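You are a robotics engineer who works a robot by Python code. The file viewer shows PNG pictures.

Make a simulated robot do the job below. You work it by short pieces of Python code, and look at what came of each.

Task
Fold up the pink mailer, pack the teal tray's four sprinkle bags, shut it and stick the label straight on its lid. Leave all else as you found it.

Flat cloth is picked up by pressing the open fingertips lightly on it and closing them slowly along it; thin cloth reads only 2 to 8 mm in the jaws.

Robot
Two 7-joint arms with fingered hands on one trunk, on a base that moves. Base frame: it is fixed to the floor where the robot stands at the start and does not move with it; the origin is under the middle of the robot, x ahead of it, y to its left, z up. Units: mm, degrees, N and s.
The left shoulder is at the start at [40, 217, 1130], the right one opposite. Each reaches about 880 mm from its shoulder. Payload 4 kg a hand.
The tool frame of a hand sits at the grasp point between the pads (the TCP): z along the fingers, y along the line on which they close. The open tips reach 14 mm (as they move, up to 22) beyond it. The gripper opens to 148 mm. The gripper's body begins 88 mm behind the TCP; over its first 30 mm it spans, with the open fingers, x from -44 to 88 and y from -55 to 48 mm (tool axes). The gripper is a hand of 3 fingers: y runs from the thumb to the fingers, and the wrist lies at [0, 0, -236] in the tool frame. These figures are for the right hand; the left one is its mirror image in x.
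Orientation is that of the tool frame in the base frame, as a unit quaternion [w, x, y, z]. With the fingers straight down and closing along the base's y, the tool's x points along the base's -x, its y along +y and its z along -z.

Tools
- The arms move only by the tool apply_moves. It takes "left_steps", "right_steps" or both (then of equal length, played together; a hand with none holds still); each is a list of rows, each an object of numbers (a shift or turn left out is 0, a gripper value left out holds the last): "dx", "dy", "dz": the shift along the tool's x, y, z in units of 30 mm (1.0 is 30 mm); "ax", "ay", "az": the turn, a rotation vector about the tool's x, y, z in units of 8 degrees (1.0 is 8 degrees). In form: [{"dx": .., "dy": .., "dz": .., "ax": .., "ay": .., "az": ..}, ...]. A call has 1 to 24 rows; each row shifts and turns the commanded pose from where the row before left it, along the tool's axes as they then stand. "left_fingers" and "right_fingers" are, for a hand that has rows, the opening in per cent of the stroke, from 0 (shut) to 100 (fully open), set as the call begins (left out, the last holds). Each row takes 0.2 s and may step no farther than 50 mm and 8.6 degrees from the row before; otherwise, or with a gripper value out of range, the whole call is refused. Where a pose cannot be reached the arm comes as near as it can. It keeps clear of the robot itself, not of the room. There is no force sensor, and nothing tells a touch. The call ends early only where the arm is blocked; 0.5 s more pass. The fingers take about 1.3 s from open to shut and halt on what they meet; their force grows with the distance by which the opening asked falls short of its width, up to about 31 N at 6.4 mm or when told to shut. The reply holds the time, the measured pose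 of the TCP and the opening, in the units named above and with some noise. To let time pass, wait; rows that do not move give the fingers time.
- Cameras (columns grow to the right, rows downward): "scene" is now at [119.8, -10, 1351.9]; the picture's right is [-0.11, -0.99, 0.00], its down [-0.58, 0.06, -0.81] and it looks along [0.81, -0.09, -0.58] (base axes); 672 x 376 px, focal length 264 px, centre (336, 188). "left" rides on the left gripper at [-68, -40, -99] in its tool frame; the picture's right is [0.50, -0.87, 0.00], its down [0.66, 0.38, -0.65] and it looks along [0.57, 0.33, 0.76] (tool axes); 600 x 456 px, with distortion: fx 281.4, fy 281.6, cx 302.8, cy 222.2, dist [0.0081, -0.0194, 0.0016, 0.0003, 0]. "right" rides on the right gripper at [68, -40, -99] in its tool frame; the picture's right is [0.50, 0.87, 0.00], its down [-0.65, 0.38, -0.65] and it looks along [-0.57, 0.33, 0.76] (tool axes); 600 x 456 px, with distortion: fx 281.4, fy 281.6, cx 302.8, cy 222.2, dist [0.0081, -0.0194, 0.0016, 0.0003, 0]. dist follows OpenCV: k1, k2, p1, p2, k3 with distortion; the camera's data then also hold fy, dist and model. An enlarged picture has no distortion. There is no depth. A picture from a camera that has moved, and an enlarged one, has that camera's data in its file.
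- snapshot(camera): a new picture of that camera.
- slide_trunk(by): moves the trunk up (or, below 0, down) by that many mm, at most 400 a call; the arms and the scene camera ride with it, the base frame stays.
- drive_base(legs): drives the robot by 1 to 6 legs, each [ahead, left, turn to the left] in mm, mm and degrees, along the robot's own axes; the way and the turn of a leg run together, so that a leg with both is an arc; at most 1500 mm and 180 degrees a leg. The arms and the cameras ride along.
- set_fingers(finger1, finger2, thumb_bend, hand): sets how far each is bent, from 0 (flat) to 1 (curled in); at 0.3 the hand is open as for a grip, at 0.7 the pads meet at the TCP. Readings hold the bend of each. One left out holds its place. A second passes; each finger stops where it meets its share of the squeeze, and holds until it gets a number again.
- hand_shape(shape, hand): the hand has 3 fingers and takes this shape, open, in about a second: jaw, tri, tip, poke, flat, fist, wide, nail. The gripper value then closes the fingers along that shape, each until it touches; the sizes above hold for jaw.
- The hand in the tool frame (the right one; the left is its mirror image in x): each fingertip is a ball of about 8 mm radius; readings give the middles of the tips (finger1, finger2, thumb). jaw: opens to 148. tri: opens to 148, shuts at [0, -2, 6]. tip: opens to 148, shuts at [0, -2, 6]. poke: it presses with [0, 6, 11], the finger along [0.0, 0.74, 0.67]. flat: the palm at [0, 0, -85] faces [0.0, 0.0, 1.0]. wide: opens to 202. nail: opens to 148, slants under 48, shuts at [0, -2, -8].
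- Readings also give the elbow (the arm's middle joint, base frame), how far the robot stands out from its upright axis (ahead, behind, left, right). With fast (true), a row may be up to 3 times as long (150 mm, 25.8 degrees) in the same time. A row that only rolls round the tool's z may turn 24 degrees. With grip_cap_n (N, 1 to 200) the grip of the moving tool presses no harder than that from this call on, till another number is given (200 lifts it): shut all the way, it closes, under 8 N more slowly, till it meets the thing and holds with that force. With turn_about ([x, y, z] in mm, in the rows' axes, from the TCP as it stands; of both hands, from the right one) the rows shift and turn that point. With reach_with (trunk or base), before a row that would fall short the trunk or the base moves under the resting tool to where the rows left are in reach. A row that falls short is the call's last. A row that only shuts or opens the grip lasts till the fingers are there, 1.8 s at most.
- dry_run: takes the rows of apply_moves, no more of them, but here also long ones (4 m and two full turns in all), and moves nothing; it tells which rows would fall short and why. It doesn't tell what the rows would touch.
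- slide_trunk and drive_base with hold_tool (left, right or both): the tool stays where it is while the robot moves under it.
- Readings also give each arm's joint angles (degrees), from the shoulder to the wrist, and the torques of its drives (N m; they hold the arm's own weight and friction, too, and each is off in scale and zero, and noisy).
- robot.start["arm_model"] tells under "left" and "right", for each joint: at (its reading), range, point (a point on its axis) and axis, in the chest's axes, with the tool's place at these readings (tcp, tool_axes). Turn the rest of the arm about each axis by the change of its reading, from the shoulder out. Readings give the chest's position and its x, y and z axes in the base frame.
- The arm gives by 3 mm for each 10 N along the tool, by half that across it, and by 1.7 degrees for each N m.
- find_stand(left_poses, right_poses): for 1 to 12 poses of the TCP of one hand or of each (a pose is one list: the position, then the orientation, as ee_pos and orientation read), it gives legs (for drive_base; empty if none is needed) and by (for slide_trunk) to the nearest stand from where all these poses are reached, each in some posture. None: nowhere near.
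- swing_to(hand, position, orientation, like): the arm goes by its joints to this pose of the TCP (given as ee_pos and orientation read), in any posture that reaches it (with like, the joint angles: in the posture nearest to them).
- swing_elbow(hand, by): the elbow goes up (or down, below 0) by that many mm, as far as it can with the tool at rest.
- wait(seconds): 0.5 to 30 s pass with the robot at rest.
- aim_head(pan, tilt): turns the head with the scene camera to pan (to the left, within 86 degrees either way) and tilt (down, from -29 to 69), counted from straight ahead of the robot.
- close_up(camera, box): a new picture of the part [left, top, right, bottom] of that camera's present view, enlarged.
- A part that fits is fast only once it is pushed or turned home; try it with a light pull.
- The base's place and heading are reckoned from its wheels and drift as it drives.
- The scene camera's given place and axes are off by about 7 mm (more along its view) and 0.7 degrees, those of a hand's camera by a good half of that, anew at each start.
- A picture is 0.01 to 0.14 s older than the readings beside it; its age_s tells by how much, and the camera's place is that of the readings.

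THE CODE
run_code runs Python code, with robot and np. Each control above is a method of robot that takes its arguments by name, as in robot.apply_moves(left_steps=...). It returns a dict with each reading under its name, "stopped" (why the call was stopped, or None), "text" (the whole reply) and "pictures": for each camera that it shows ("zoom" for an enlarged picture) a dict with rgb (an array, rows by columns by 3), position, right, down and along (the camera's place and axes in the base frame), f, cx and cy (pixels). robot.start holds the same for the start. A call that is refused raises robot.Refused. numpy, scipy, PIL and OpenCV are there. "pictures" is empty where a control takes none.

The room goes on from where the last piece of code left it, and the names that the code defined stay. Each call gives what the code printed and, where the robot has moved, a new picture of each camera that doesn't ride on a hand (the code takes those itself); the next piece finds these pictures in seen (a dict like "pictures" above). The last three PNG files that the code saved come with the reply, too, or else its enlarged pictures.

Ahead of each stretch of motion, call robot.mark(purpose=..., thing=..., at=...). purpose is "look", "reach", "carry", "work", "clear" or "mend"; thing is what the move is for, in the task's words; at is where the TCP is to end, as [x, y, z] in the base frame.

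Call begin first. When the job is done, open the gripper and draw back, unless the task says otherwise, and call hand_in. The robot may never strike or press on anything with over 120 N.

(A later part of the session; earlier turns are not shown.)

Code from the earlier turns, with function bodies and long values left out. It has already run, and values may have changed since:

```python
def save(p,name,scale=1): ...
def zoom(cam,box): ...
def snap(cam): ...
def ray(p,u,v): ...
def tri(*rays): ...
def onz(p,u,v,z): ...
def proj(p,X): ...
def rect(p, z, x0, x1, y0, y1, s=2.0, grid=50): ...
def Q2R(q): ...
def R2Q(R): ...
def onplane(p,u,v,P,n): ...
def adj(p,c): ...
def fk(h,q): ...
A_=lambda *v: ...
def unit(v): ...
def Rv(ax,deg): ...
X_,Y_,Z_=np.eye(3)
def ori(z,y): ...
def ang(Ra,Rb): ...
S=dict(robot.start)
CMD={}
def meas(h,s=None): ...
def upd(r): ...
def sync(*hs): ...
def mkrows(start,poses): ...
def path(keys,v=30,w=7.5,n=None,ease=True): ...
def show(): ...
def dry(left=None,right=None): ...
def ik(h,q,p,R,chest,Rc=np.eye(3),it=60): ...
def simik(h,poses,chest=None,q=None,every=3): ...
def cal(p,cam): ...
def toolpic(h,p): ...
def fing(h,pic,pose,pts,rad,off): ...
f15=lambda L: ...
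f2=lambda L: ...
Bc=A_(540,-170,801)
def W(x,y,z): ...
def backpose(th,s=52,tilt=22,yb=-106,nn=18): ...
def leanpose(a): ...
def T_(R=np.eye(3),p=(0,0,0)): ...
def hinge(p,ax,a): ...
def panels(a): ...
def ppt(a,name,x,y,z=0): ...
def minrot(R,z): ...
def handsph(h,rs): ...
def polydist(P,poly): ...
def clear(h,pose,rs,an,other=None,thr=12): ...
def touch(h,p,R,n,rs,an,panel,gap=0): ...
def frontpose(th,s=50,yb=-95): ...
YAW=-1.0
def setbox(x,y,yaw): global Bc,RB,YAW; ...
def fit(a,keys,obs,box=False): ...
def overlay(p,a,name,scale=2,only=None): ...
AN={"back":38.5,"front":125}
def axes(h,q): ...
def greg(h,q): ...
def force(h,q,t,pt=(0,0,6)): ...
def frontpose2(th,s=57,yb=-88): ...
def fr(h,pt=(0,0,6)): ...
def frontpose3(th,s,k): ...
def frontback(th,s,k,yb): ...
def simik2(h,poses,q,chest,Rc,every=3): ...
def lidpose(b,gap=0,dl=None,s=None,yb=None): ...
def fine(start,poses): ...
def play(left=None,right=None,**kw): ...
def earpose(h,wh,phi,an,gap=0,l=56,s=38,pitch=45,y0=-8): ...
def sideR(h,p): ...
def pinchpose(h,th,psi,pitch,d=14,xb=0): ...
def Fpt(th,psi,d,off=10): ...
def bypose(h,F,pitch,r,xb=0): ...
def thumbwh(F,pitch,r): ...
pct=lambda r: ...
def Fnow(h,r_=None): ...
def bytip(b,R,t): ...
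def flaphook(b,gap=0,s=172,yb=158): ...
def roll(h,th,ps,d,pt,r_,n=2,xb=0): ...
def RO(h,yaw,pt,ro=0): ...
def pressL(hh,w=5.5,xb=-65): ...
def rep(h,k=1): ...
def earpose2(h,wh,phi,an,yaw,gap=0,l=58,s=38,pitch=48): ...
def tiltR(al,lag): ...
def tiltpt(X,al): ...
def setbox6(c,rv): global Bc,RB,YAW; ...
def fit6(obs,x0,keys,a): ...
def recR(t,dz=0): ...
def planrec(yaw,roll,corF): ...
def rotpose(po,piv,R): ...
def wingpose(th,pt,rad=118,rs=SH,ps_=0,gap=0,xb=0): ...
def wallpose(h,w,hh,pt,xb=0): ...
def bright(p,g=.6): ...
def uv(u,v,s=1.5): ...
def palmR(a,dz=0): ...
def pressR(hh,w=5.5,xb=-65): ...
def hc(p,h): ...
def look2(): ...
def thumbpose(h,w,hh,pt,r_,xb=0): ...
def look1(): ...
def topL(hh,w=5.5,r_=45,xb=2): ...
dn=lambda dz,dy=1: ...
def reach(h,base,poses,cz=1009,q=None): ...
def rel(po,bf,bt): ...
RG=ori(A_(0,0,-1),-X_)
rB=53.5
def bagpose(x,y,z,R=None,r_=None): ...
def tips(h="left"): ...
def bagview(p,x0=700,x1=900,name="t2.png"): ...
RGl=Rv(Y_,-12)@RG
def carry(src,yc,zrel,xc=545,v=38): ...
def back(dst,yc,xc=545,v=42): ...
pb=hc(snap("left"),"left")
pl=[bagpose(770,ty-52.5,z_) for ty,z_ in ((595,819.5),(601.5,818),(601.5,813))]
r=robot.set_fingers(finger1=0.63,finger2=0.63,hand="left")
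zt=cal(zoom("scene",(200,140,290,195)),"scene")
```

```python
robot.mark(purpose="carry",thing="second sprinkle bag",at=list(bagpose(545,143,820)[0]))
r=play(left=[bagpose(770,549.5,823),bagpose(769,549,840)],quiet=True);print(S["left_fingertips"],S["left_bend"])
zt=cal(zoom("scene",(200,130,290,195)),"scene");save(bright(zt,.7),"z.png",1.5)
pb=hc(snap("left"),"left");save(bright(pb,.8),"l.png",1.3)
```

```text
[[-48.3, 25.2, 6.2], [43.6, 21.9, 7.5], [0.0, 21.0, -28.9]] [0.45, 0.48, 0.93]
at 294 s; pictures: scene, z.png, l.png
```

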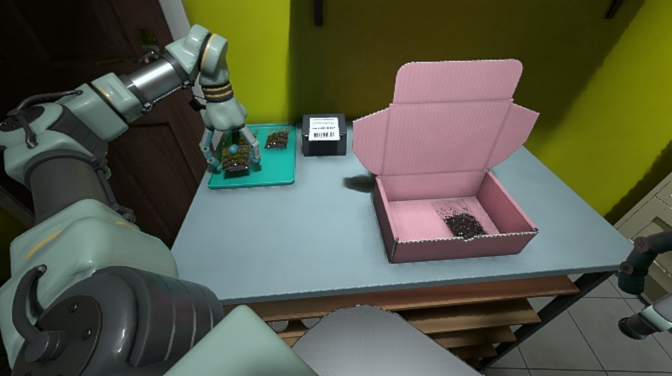

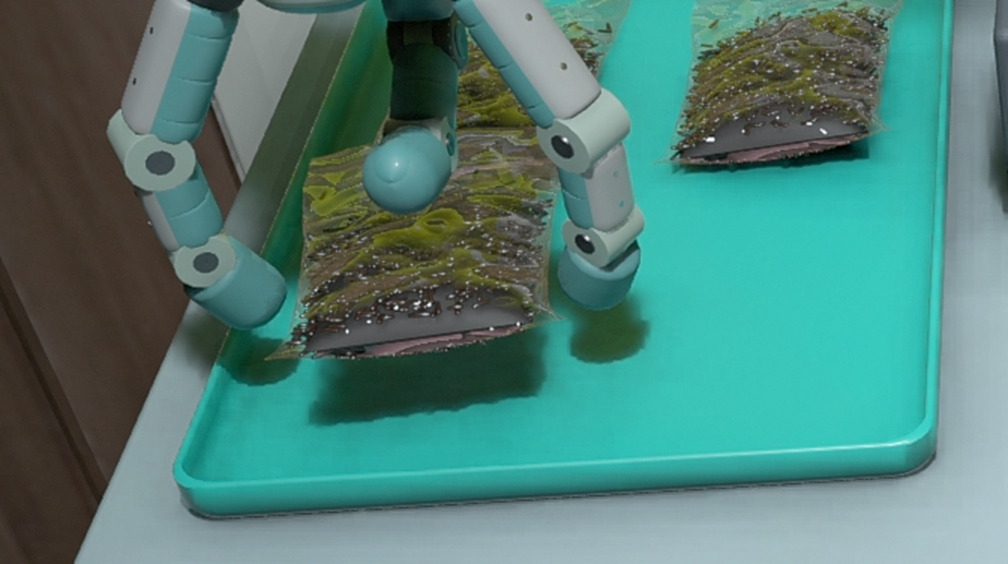

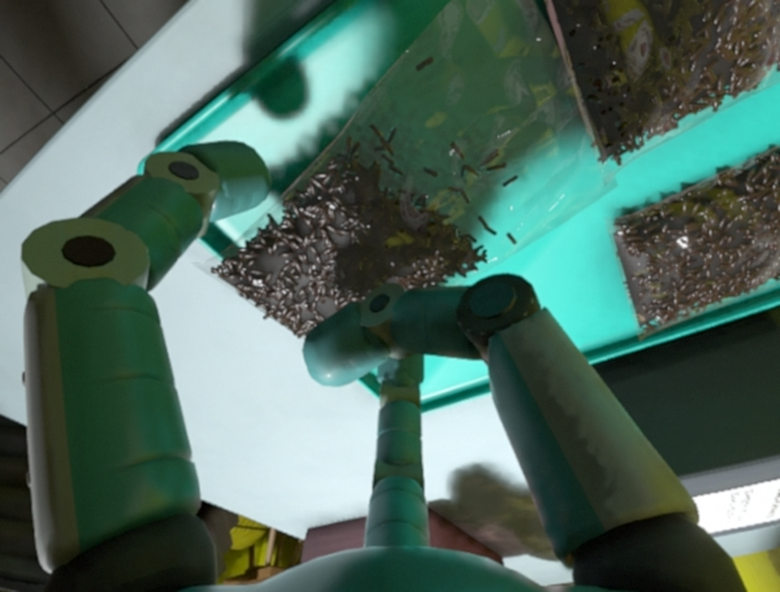

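```python
import inspect
print(meas('left')); print(meas('right'))
print(RG); print(RGl)
print(S.keys() if hasattr(S,'keys') else S)
```

```text
(array([798. , 550.4, 846.7]), array([[-0., -1., -0.],
       [-1.,  0., -0.],
       [ 0., -0., -1.]]))
(array([323.6,  -2.7, 943.4]), array([[-0.7,  0.7,  0. ],
       [ 0.7,  0.7,  0. ],
       [-0. ,  0. , -1. ]]))
[[ 0. -1.  0.]
 [-1. -0.  0.]
 [ 0.  0. -1.]]
[[ 0.  -1.   0.2]
 [-1.   0.   0. ]
 [ 0.  -0.2 -1. ]]
dict_keys(['stopped', 'text', 'time_s', 'left_ee_pos', 'left_orientation', 'left_opening', 'left_shape', 'left_bend', 'left_fingertips', 'left_joint angles', 'left_joint torques', 'left_elbow', 'right_ee_pos', 'right_orientation', 'right_opening', 'right_shape', 'right_bend', 'right_fingertips', 'right_joint angles', 'right_joint torques', 'right_elbow', 'trunk travel left (down, up)', 'robot x, y, heading', 'stands out', 'chest position', 'chest axes', 'head pan, tilt', 'pictures', 'arm_model', "left joints allow a turn about the tool's z of", "right joints allow a turn about the tool's z of"])
at 294 s; pictures: none, as the robot has not moved
```

```python
pl=carry((769,549),143,819,v=34)
print(len(pl))
print(dry(pl,None))
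p=snap("scene"); save(p,"s.png") if True else None
print(S['left_elbow'],S['left_bend'],S['left_fingertips'])
```

```text
20
every row is in reach
left fingertips at the last pose, as now bent (base frame): [[548.0, 193.0, 820.0], [551.0, 101.0, 819.0], [544.0, 145.0, 855.0]]
{'stopped': None, 'text': 'every row is in reach\nleft fingertips at the last pose, as now bent (base frame): [[548.0, 193.0, 820.0], [551.0, 101.0, 819.0], [544.0, 145.0, 855.0]]', 'every row is in reach': '', 'left fingertips at the last pose, as now bent (base frame)': [[548.0, 193.0, 820.0], [551.0, 101.0, 819.0], [544.0, 145.0, 855.0]], 'pictures': {}}
[586.5, 727.0, 1023.7] [0.45, 0.48, 0.93] [[-48.3, 25.2, 6.2], [43.6, 21.9, 7.5], [0.0, 21.0, -28.9]]
at 294 s; pictures: scene, s.png
```

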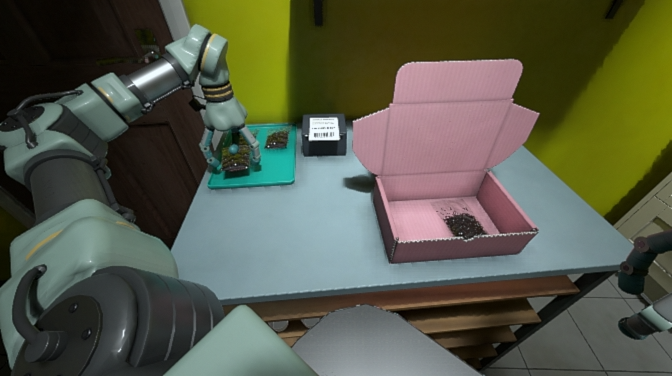

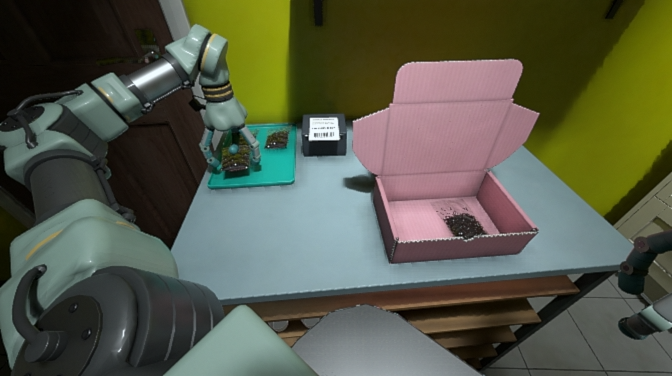

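```python
pl=carry((769,549),142,821,v=34)
r=play(left=pl)
print(S['left_bend'],S['left_elbow'],fr('left',meas('left')[0]))
p=snap("left"); save(p,"l.png")
p=snap("scene"); z=zoom("scene",[340,130,560,280]); save(z,"z.png")
```

```text
left at [569.3 143.6 833.4] err [-0.6  1.6  1. ] rot err 0.2 open 35.6 q [  98.   30.  -89.  114. -134.  122.   83.]
right at [322.8  -3.  944.9] err [-0.3  1.5  1.7] rot err 0.1 open 48.6 q [ 104.   35.  -73.  119. -117.  133.  129.]
[0.5, 0.53, 0.93] [658.9, 390.7, 1053.5] [ 0.3 -0.1 -0.6]
at 299 s; pictures: scene, l.png, z.png
```

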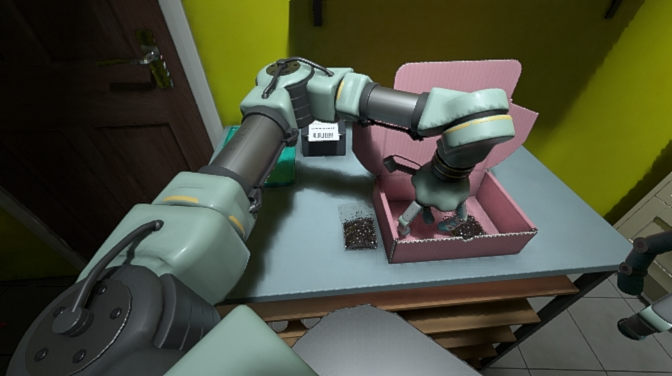

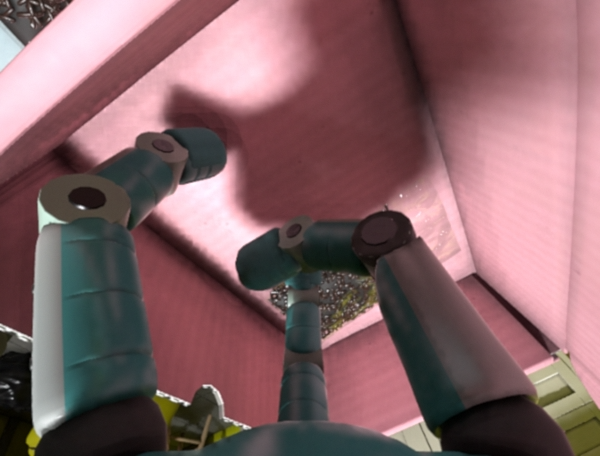

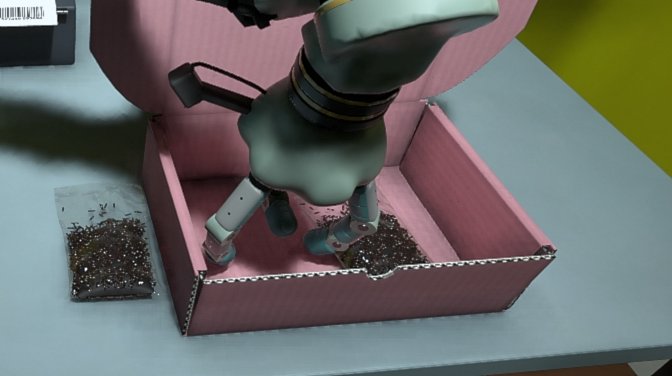

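```python
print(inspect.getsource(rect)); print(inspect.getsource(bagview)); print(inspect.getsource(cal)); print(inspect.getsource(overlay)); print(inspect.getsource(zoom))
z=zoom("scene",[320,170,440,270]); zc=cal(z,"scene")
im=rect(bright(zc,1.3),811,460,680,180,380,4,20)
print(type(im))
```

```text
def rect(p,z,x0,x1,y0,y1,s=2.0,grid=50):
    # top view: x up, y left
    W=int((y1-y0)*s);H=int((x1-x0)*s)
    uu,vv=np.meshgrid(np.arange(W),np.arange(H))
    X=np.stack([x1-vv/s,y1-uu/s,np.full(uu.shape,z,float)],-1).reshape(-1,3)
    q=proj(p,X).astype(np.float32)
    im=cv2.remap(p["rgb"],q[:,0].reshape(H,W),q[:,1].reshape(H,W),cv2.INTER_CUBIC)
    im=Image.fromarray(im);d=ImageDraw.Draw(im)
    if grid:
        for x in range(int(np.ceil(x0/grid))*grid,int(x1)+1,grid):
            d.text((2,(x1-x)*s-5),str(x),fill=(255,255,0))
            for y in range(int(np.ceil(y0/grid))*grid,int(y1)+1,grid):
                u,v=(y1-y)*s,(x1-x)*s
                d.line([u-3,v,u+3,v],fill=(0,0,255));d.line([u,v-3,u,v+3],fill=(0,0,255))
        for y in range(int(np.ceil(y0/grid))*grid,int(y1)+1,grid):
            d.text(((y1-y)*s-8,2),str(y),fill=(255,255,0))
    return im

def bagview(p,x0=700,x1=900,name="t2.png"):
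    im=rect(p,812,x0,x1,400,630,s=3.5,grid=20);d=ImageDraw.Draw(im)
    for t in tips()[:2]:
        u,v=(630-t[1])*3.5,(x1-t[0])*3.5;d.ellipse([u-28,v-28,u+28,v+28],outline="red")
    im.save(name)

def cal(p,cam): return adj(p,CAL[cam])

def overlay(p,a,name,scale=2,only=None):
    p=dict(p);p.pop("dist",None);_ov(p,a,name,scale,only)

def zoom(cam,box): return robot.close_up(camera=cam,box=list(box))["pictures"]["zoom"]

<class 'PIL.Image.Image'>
at 299 s; pictures: 616_zoom.png
```

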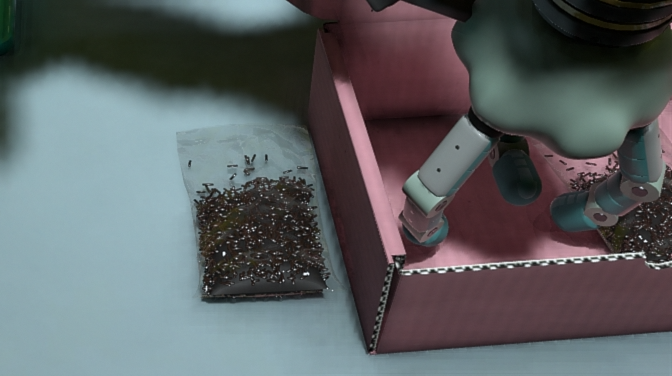

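```python
im=rect(bright(zc,1.2),806,470,690,190,390,4,20); im.save("t.png")
z2=cal(zoom("scene",[340,130,560,280]),"scene"); overlay(z2,AN,"o.png",1.6)
print(AN, Bc, YAW)
```

```text
{'back': 85, 'front': 84.89065326980418, 'lid': 0, 'beR': 87, 'feR': 87, 'oR': 90, 'iR': 180, 'feL': 90, 'beL': 90, 'oL': 90, 'iL': 180} [570.4 100.  801. ] 0.3
at 299 s; pictures: t.png, o.png
```

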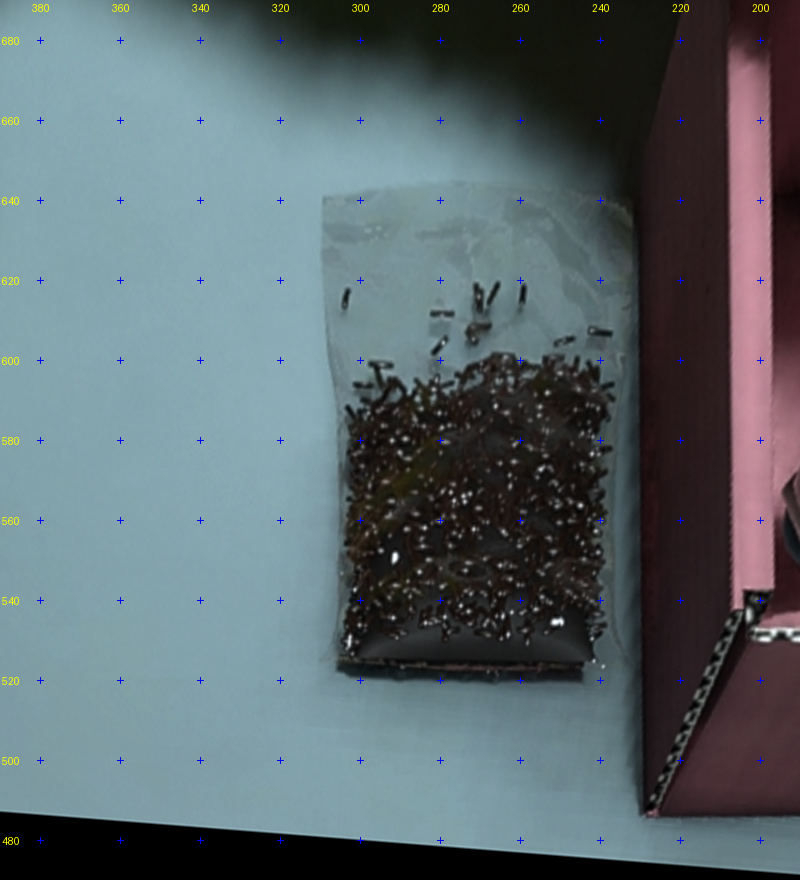

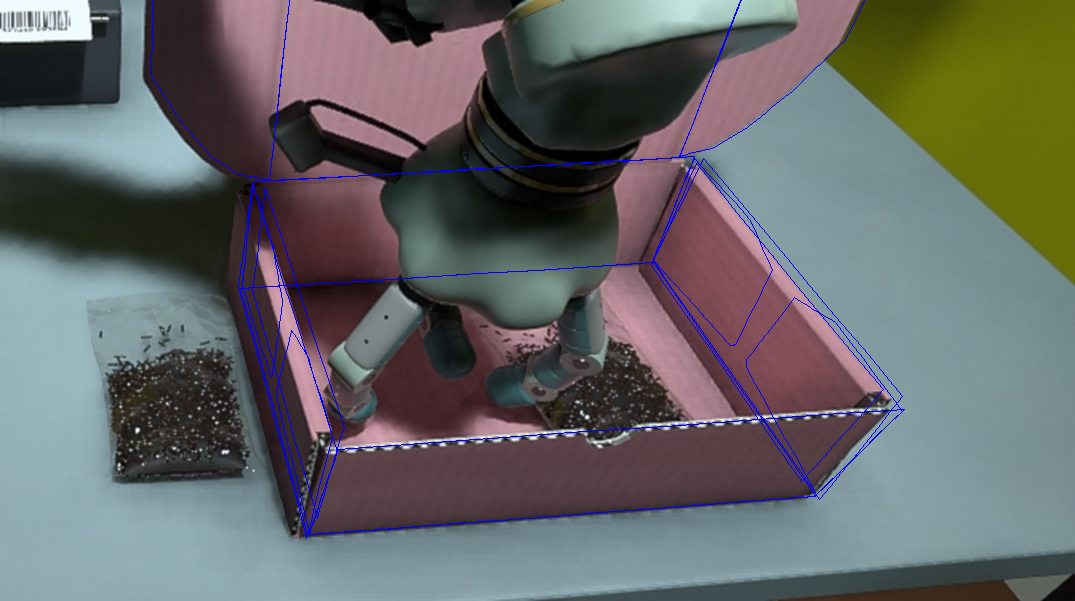

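```python
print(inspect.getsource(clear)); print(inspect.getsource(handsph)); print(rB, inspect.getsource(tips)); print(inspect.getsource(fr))
rO=65
k=[CMD["left"],bagpose(545,143,880,RGl),bagpose(545,175,905,RGl),bagpose(550,290,905,RGl,rO),bagpose(562,326,862,RG,rO)]
pl=path(k,v=40); dry(pl,None)
dry(pl+path([pl[-1],bagpose(562,326,830,RG,rO),bagpose(562,370,830,RG,rO),bagpose(562,316,809,RG,rO)]),None)
```

```text
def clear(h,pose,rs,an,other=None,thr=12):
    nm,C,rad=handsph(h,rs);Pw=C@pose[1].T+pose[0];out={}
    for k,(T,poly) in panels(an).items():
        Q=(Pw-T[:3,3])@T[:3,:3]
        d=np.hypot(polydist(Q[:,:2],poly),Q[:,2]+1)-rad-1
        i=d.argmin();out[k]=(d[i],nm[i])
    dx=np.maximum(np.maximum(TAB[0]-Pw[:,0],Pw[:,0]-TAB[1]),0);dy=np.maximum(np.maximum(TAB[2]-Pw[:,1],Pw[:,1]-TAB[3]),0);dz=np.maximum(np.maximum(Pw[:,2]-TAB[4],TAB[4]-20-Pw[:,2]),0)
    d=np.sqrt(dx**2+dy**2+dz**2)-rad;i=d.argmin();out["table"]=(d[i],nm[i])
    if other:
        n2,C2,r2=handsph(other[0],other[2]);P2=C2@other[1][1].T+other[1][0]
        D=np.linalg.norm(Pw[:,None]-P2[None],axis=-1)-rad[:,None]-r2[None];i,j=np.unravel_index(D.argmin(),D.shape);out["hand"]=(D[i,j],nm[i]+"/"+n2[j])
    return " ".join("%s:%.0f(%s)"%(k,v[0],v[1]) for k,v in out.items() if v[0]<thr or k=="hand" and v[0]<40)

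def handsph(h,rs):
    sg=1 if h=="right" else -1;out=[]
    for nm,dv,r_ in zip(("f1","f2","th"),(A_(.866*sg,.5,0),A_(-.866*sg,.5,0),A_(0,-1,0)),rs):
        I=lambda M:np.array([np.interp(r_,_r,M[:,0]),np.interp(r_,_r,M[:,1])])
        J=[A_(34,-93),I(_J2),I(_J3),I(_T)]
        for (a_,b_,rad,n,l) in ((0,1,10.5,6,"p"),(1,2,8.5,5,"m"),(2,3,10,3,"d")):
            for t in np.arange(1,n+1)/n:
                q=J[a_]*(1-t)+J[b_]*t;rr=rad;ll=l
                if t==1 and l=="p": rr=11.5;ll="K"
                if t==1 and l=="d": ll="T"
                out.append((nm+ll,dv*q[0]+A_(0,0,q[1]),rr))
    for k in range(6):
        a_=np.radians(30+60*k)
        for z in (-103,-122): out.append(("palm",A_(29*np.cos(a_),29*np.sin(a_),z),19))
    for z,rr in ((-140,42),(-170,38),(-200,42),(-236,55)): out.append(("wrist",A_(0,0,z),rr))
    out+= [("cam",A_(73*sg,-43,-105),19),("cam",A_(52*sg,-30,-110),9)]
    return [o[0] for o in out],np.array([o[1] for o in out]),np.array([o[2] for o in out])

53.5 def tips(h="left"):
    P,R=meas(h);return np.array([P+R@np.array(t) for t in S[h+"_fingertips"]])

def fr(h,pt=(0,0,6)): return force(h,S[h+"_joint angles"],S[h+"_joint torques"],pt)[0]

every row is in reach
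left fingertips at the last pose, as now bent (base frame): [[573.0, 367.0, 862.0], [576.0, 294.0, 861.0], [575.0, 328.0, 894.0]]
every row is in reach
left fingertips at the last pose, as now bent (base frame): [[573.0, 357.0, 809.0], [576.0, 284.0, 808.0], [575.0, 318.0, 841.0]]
at 299 s; pictures: scene
```

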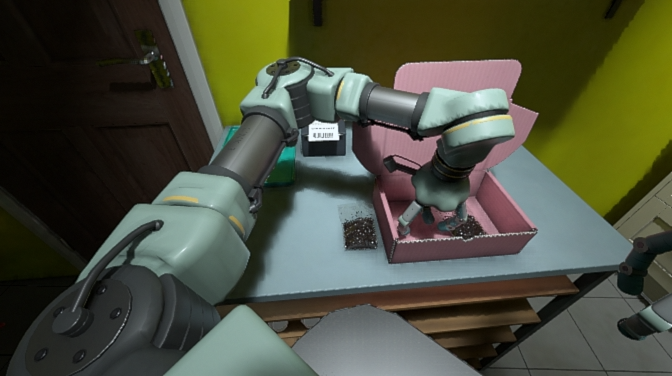

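```python
robot.mark(purpose="mend",thing="second sprinkle bag, slipped onto the table",at=[590,326,850])
k=[CMD["left"],bagpose(545,143,878,RGl),bagpose(545,178,906,RGl),bagpose(548,285,906,RGl),bagpose(562,324,868,Rv(Y_,-4)@RG),bagpose(564,325,848,RG)]
pl=path(k,v=40)
for po in pl[::2]: print(np.round(po[0]),clear("left",po,(35,35,5),AN))
play(left=pl)
r=upd(robot.set_fingers(finger1=0.394,finger2=0.394,hand="left"))
print(tips(),S['left_bend'],S['left_elbow'])
z=cal(zoom("scene",[300,150,440,270]),"scene"); save(z,"z.png")
save(snap("left"),"l.png")
```

```text
[570. 142. 853.] 
[570. 167. 915.] 
[571. 241. 917.] 
[579. 307. 905.] 
[591. 325. 854.] 
left at [593.  327.5 854.8] err [2.2 2.5 0.8] rot err 0.1 open 37.0 q [ 100.   63.  -84.  130. -119.  121.   69.]
right at [323.2  -3.2 943.6] err [0.1 1.3 0.4] rot err 0.2 open 48.6 q [ 104.   35.  -73.  118. -117.  133.  129.]
[[560.2 383.1 848.6]
 [561.3 271.5 848.5]
 [571.8 327.7 883.8]] [0.39, 0.39, 0.93] [656.3, 599.1, 1047.8]
at 304 s; pictures: scene, z.png, l.png
```

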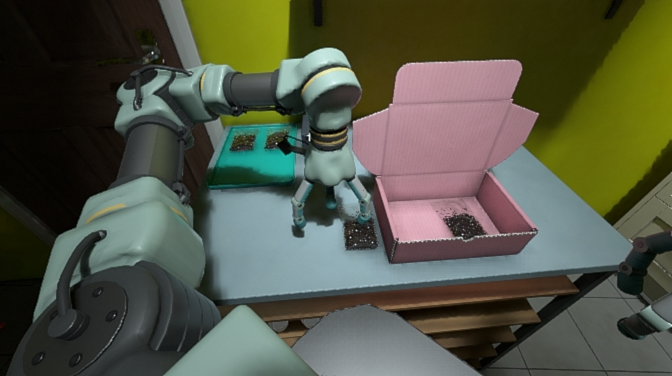

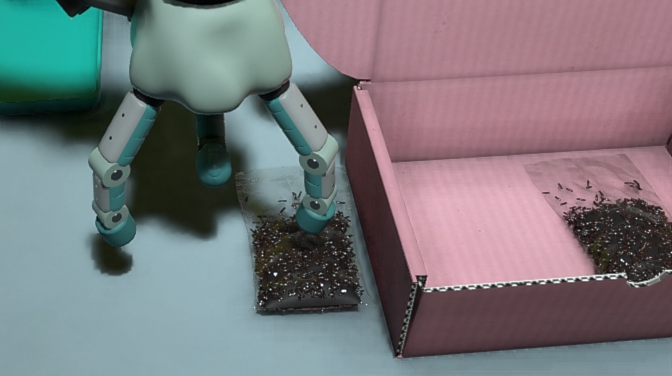

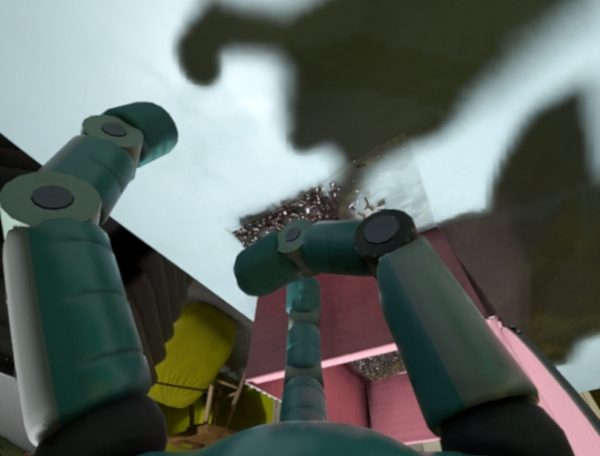

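```python
f0=fr('left');print(f0)
play(left=path([CMD["left"],bagpose(564,323,828,RG)],v=10))
print(tips(),S['left_bend'],fr('left')-f0)
```

```text
[ 0.2  0.8 -1. ]
left at [592.2 324.3 834.3] err [1.5 1.3 0.3] rot err 0.3 open 52.3 q [  97.   63.  -85.  131. -121.  119.   70.]
right at [323.2  -3.2 943.6] err [0.1 1.3 0.4] rot err 0.2 open 48.6 q [ 104.   35.  -73.  118. -117.  133.  129.]
[[559.4 379.9 828.1]
 [560.5 268.3 828. ]
 [571.  324.5 863.3]] [0.39, 0.39, 0.93] [-0.  -0.6 -0.5]
at 305 s; pictures: scene
```

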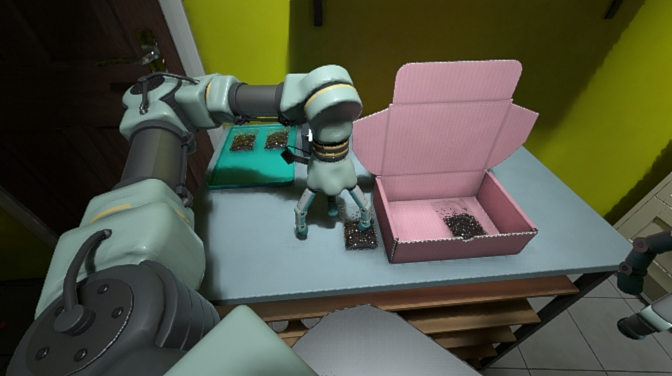

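```python
play(left=[bagpose(564,323,825,RG)],quiet=True)
print(tips(),S['left_bend'],fr('left')-f0)
z=cal(zoom("scene",[320,185,400,260]),"scene"); save(z,"z.png")
```

```text
[[560.2 380.7 826.8]
 [560.3 269.1 827.2]
 [572.4 325.2 864.4]] [0.39, 0.39, 0.92] [ 0.3  0.6 -1.6]
at 306 s; pictures: scene, z.png
```

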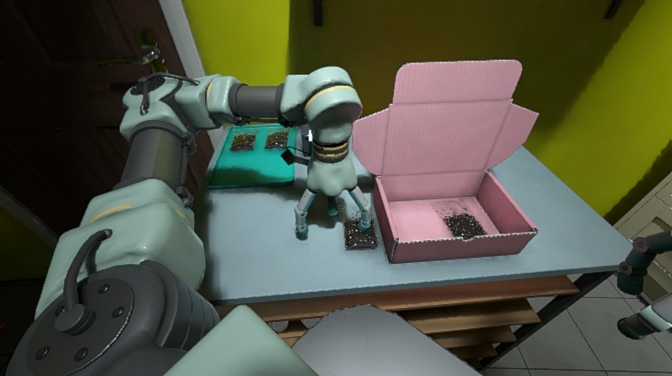

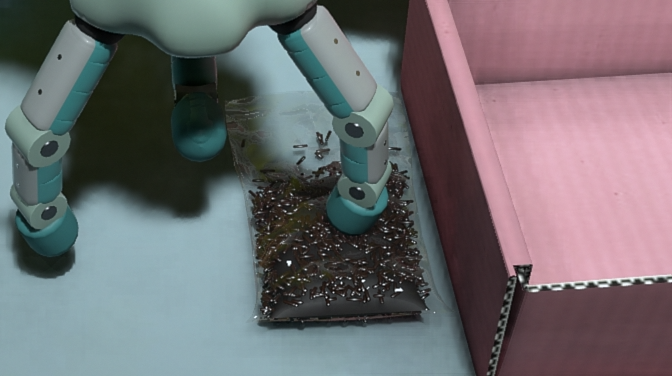

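```python
play(left=path([CMD["left"],bagpose(564,326,823,RG),bagpose(563,370,823,RG)],v=14),quiet=True)
print(tips(),S['left_bend'],fr('left')-f0)
z=cal(zoom("scene",[285,170,395,270]),"scene"); save(z,"z.png")
rect(bright(z,1.2),808,490,670,220,420,4,20).save("t.png")
```

```text
[[559.3 425.9 823.5]
 [559.7 313.7 825.4]
 [571.8 370.6 861.3]] [0.39, 0.39, 0.91] [-0.1 -0.5 -2.3]
at 307 s; pictures: scene, z.png, t.png
```

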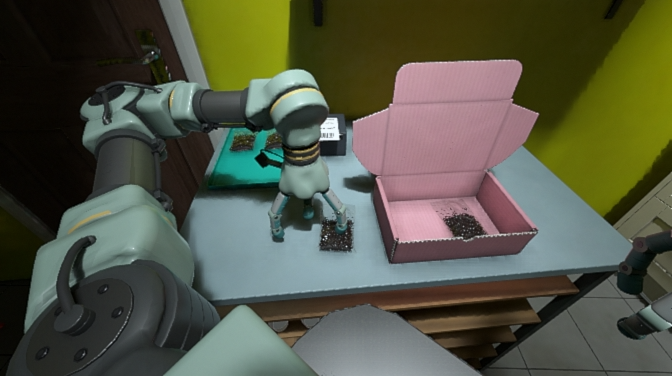

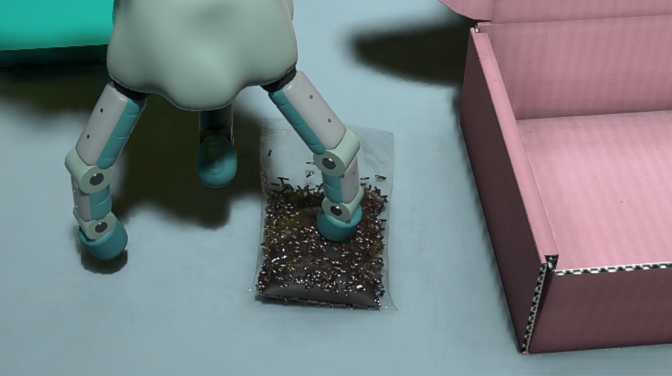

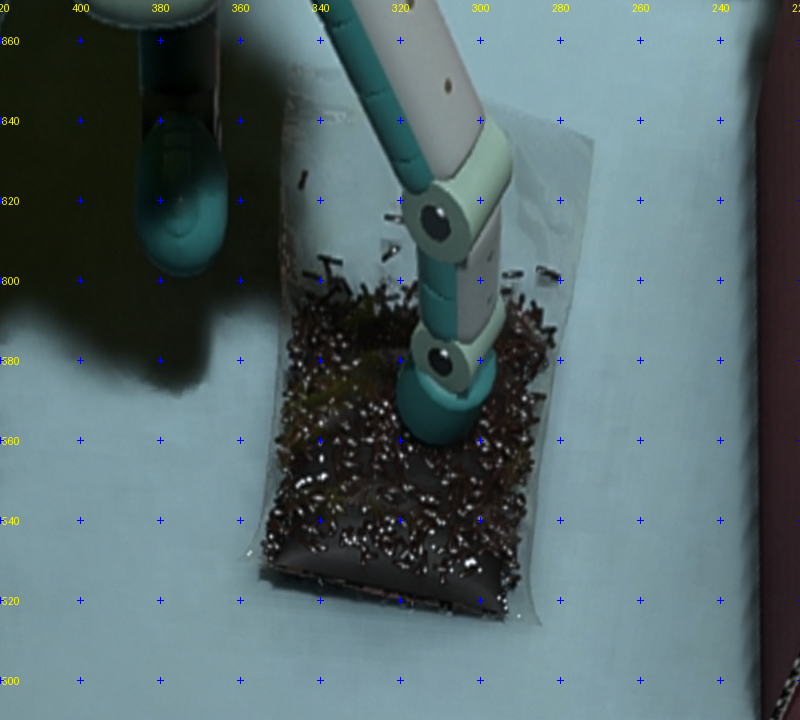

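```python
Rb2=Rv(Z_,-6)@RG
robot.mark(purpose="mend",thing="second sprinkle bag, grip anew",at=[588,314,814])
play(left=path([CMD["left"],bagpose(563,366,834,RG),bagpose(562,326,834,Rb2),bagpose(561,317,824,Rb2),bagpose(561,317,807.5,Rb2)],v=22),quiet=True)
print(tips(),S['left_bend'],fr('left')-f0)
z=cal(zoom("scene",[295,190,385,265]),"scene"); save(z,"z.png")
```

```text
[[563.6 375.8 808.4]
 [551.1 264.5 808.1]
 [569.8 319.  844.3]] [0.39, 0.39, 0.91] [ 0.1  0.3 -0.7]
at 309 s; pictures: scene, z.png
```

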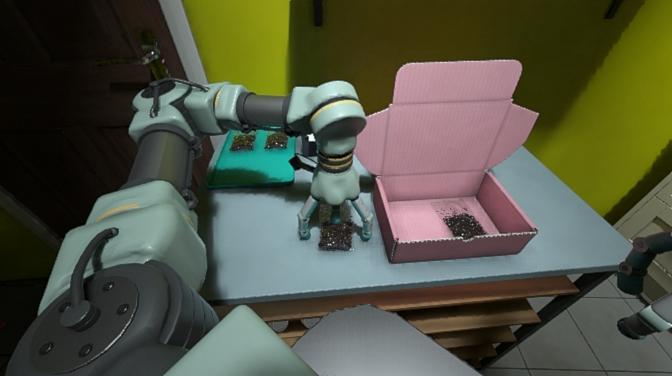

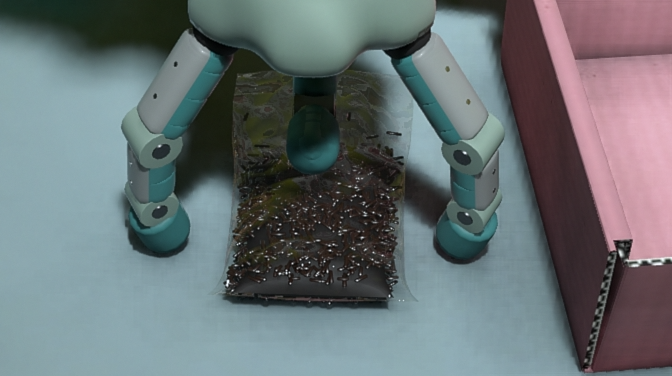

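```python
play(left=[bagpose(561,316,805.8,Rb2)],quiet=True)
print(tips(),fr('left')-f0)
r=upd(robot.set_fingers(finger1=0.66,finger2=0.66,hand="left"))
t=tips();print(t,np.linalg.norm(t[0]-t[1]),S['left_bend'],fr('left')-f0)
z=cal(zoom("scene",[295,190,385,265]),"scene"); save(z,"z.png")
save(snap("left"),"l.png")
```

```text
[[562.5 376.7 808.7]
 [550.4 263.7 808.6]
 [569.3 318.1 844.8]] [ 1.1  0.2 -6.1]
[[564.5 372.3 809.6]
 [553.3 266.1 808.9]
 [568.  317.9 843. ]] 106.8067413602718 [0.41, 0.41, 0.94] [ 1.1  0.4 -6.2]
at 311 s; pictures: scene, z.png, l.png
```

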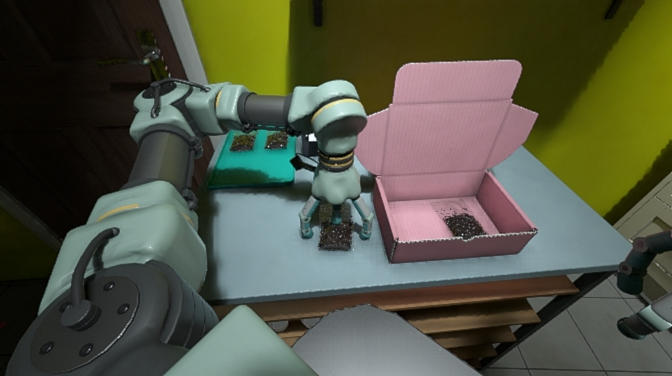

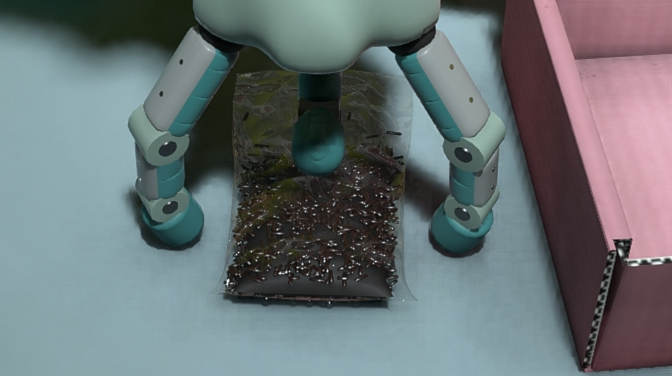

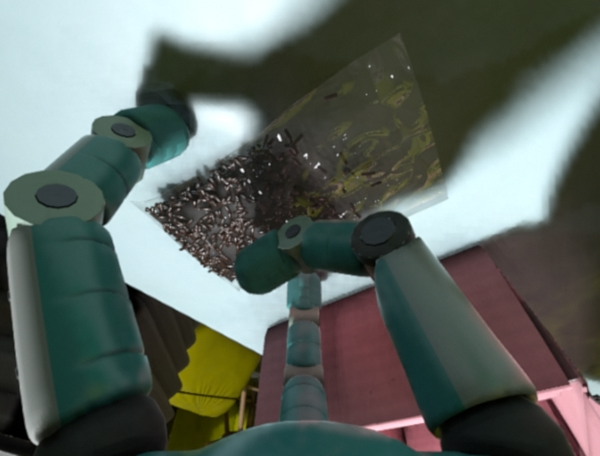

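```python
play(left=[bagpose(561,316.5,808,Rb2)],quiet=True,grip_cap_n=20)
t=tips();print(t,np.linalg.norm(t[0]-t[1]),S['left_bend'],fr('left')-f0)
r=upd(robot.set_fingers(finger1=0.66,finger2=0.66,hand="left"))
t=tips();print(t,np.linalg.norm(t[0]-t[1]),S['left_bend'],fr('left')-f0)
z=cal(zoom("scene",[295,190,385,265]),"scene"); save(z,"z.png")
save(snap("left"),"l.png")
```

```text
[[566.1 370.9 808.7]
 [556.4 268.  809. ]
 [568.7 318.1 845.5]] 103.40585089829294 [0.42, 0.42, 0.92] [-0.  -0.  -2.1]
[[567.7 364.9 808.8]
 [558.3 274.9 808.8]
 [567.1 318.8 847.2]] 90.50093922164567 [0.46, 0.46, 0.93] [ 1.   1.  -6.8]
at 313 s; pictures: scene, z.png, l.png
```

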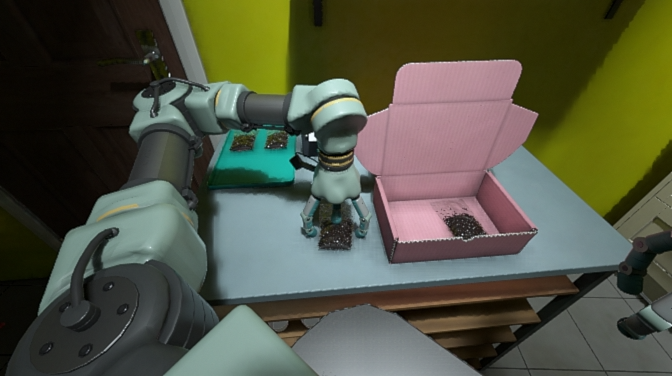

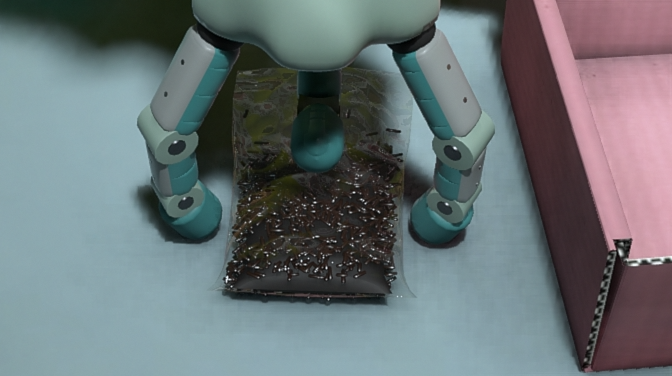

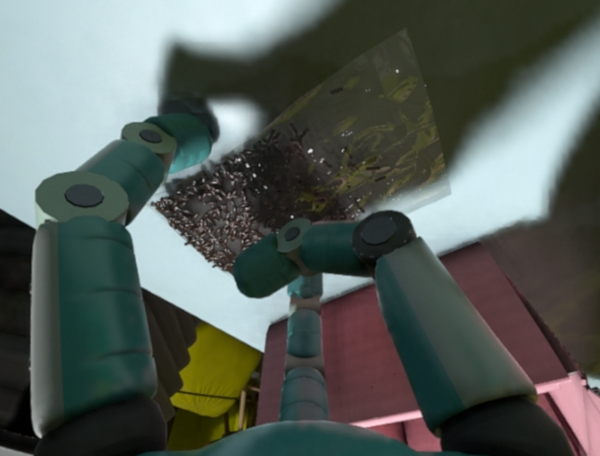

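```python
play(left=[bagpose(561,316.5,810,Rb2)]*2,quiet=True)
t=tips();print(t,np.linalg.norm(t[0]-t[1]),S['left_bend'],fr('left')-f0)
z=cal(zoom("scene",[305,200,375,260]),"scene"); save(z,"z.png")
save(snap("left"),"l.png")
```

```text
[[567.7 364.9 808.9]
 [558.3 274.8 808.8]
 [567.1 318.7 847.3]] 90.50093922164564 [0.46, 0.46, 0.91] [ 1.1 -0.  -3.9]
at 313 s; pictures: scene, z.png, l.png
```

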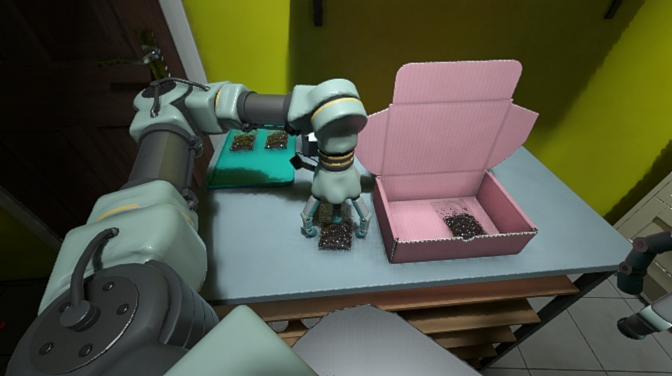

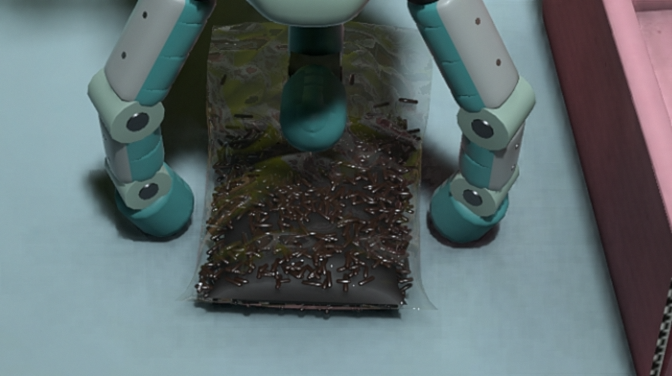

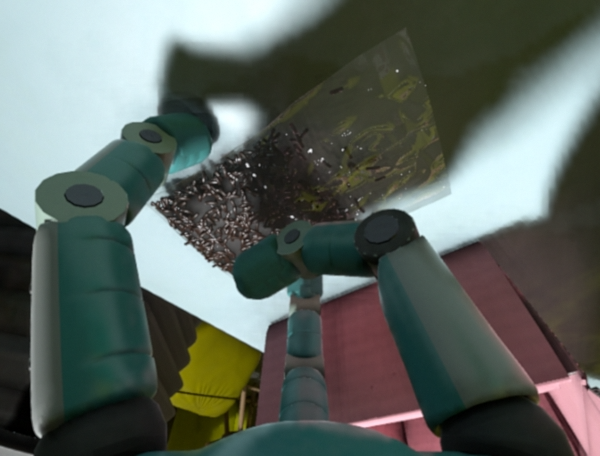

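```python
robot.mark(purpose="carry",thing="second sprinkle bag",at=[570,143,833])
play(left=path([CMD["left"],bagpose(561,316.5,828,Rb2)],v=6,ease=False),quiet=True)
t=tips();print(t,np.linalg.norm(t[0]-t[1]),S['left_bend'],fr('left')-f0)
z=cal(zoom("scene",[305,190,375,255]),"scene"); save(z,"z.png")
save(snap("left"),"l.png")
```

```text
[[570.  364.7 827.3]
 [560.7 274.3 826.8]
 [570.  318.3 866.6]] 90.80220261645636 [0.46, 0.46, 0.93] [-0.3 -0.3  2. ]
at 314 s; pictures: scene, z.png, l.png
```

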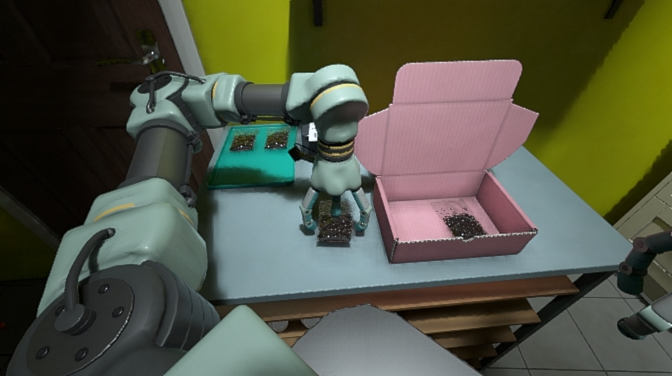

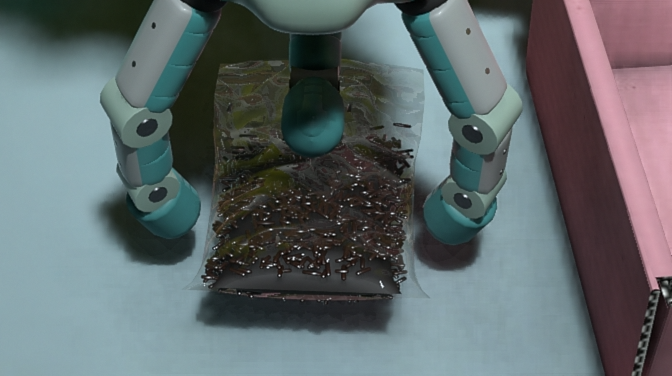

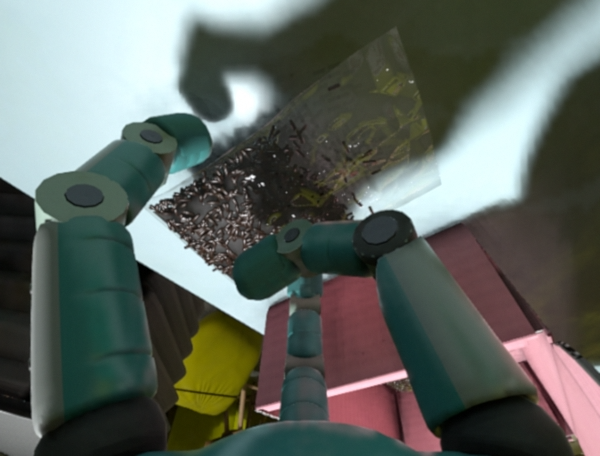

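```python
play(left=path([CMD["left"],bagpose(556,316,880,Rv(Y_,-6)@Rv(Z_,-3)@RG),bagpose(546,300,932,RGl)],v=36),quiet=True)
t=tips();print(t,np.linalg.norm(t[0]-t[1]),S['left_bend'],fr('left')-f0)
z=cal(zoom("scene",[290,130,400,230]),"scene"); save(z,"z.png")
save(snap("left"),"l.png")
```

```text
[[549.1 346.  931.9]
 [549.8 255.2 931.2]
 [545.7 299.8 971.3]] 90.80220261645637 [0.46, 0.46, 0.92] [ 0.3 -0.2  0.1]
at 316 s; pictures: scene, z.png, l.png
```

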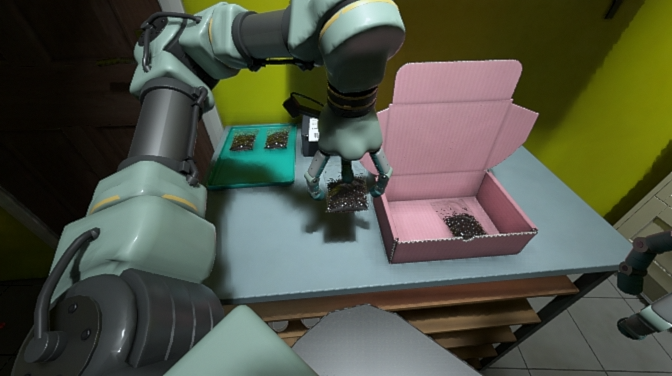

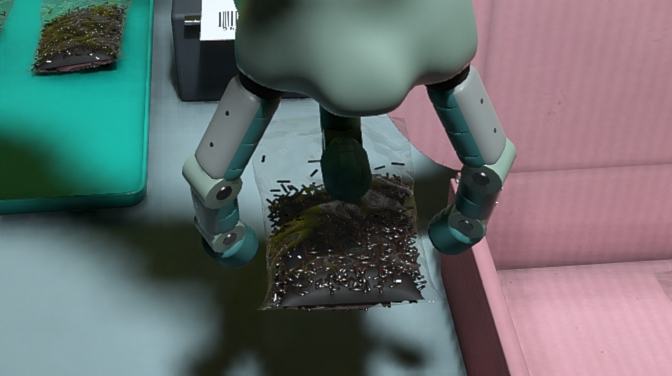

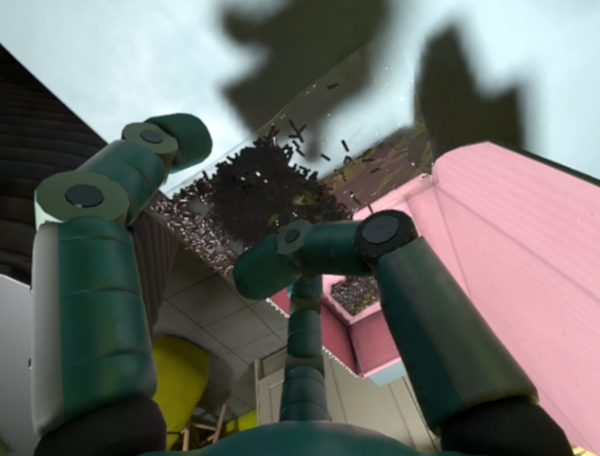

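```python
play(left=path([CMD["left"],bagpose(544,175,926,RGl),bagpose(545,143,885,RGl),bagpose(545,141,821,RGl)],v=32),quiet=True)
t=tips();print(t,np.linalg.norm(t[0]-t[1]),S['left_bend'],fr('left')-f0)
z=cal(zoom("scene",[360,160,540,270]),"scene"); save(z,"z.png")
save(snap("left"),"l.png")
```

```text
[[549.5 178.6 830.1]
 [547.  100.3 824.9]
 [541.7 139.4 864.6]] 78.56525949807583 [0.5, 0.49, 0.94] [  5.5  -0.6 -18.4]
at 318 s; pictures: scene, z.png, l.png
```

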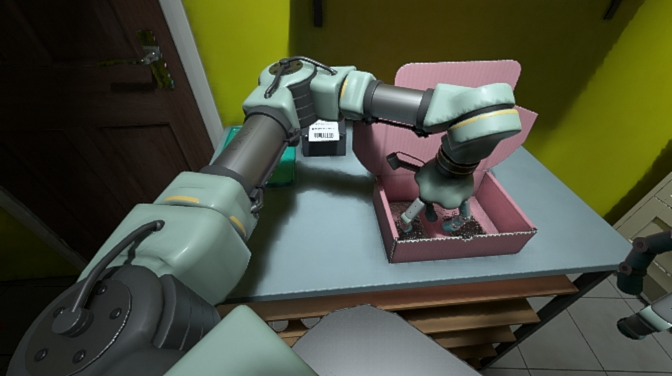

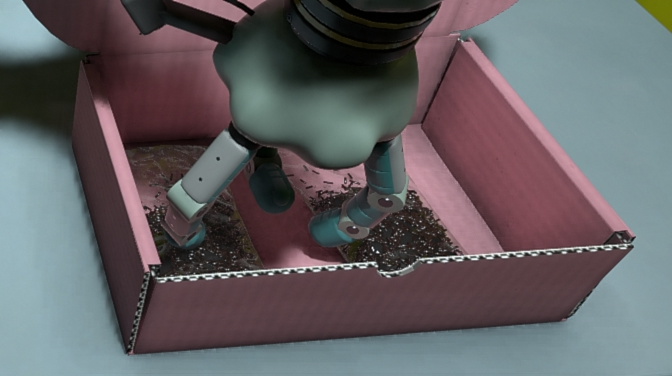

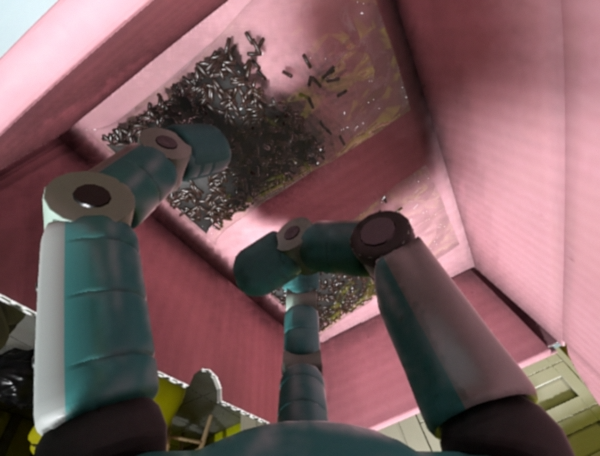

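```python
pl_=hc(snap("left"),"left")
a=rect(bright(pl_,1.3),808,480,670,-30,240,3.5,20); b=rect(bright(z,1.5),810,480,670,-30,240,3.5,20)
a.save("a.png"); b.save("b.png")
```

```text
at 318 s; pictures: a.png, b.png
```

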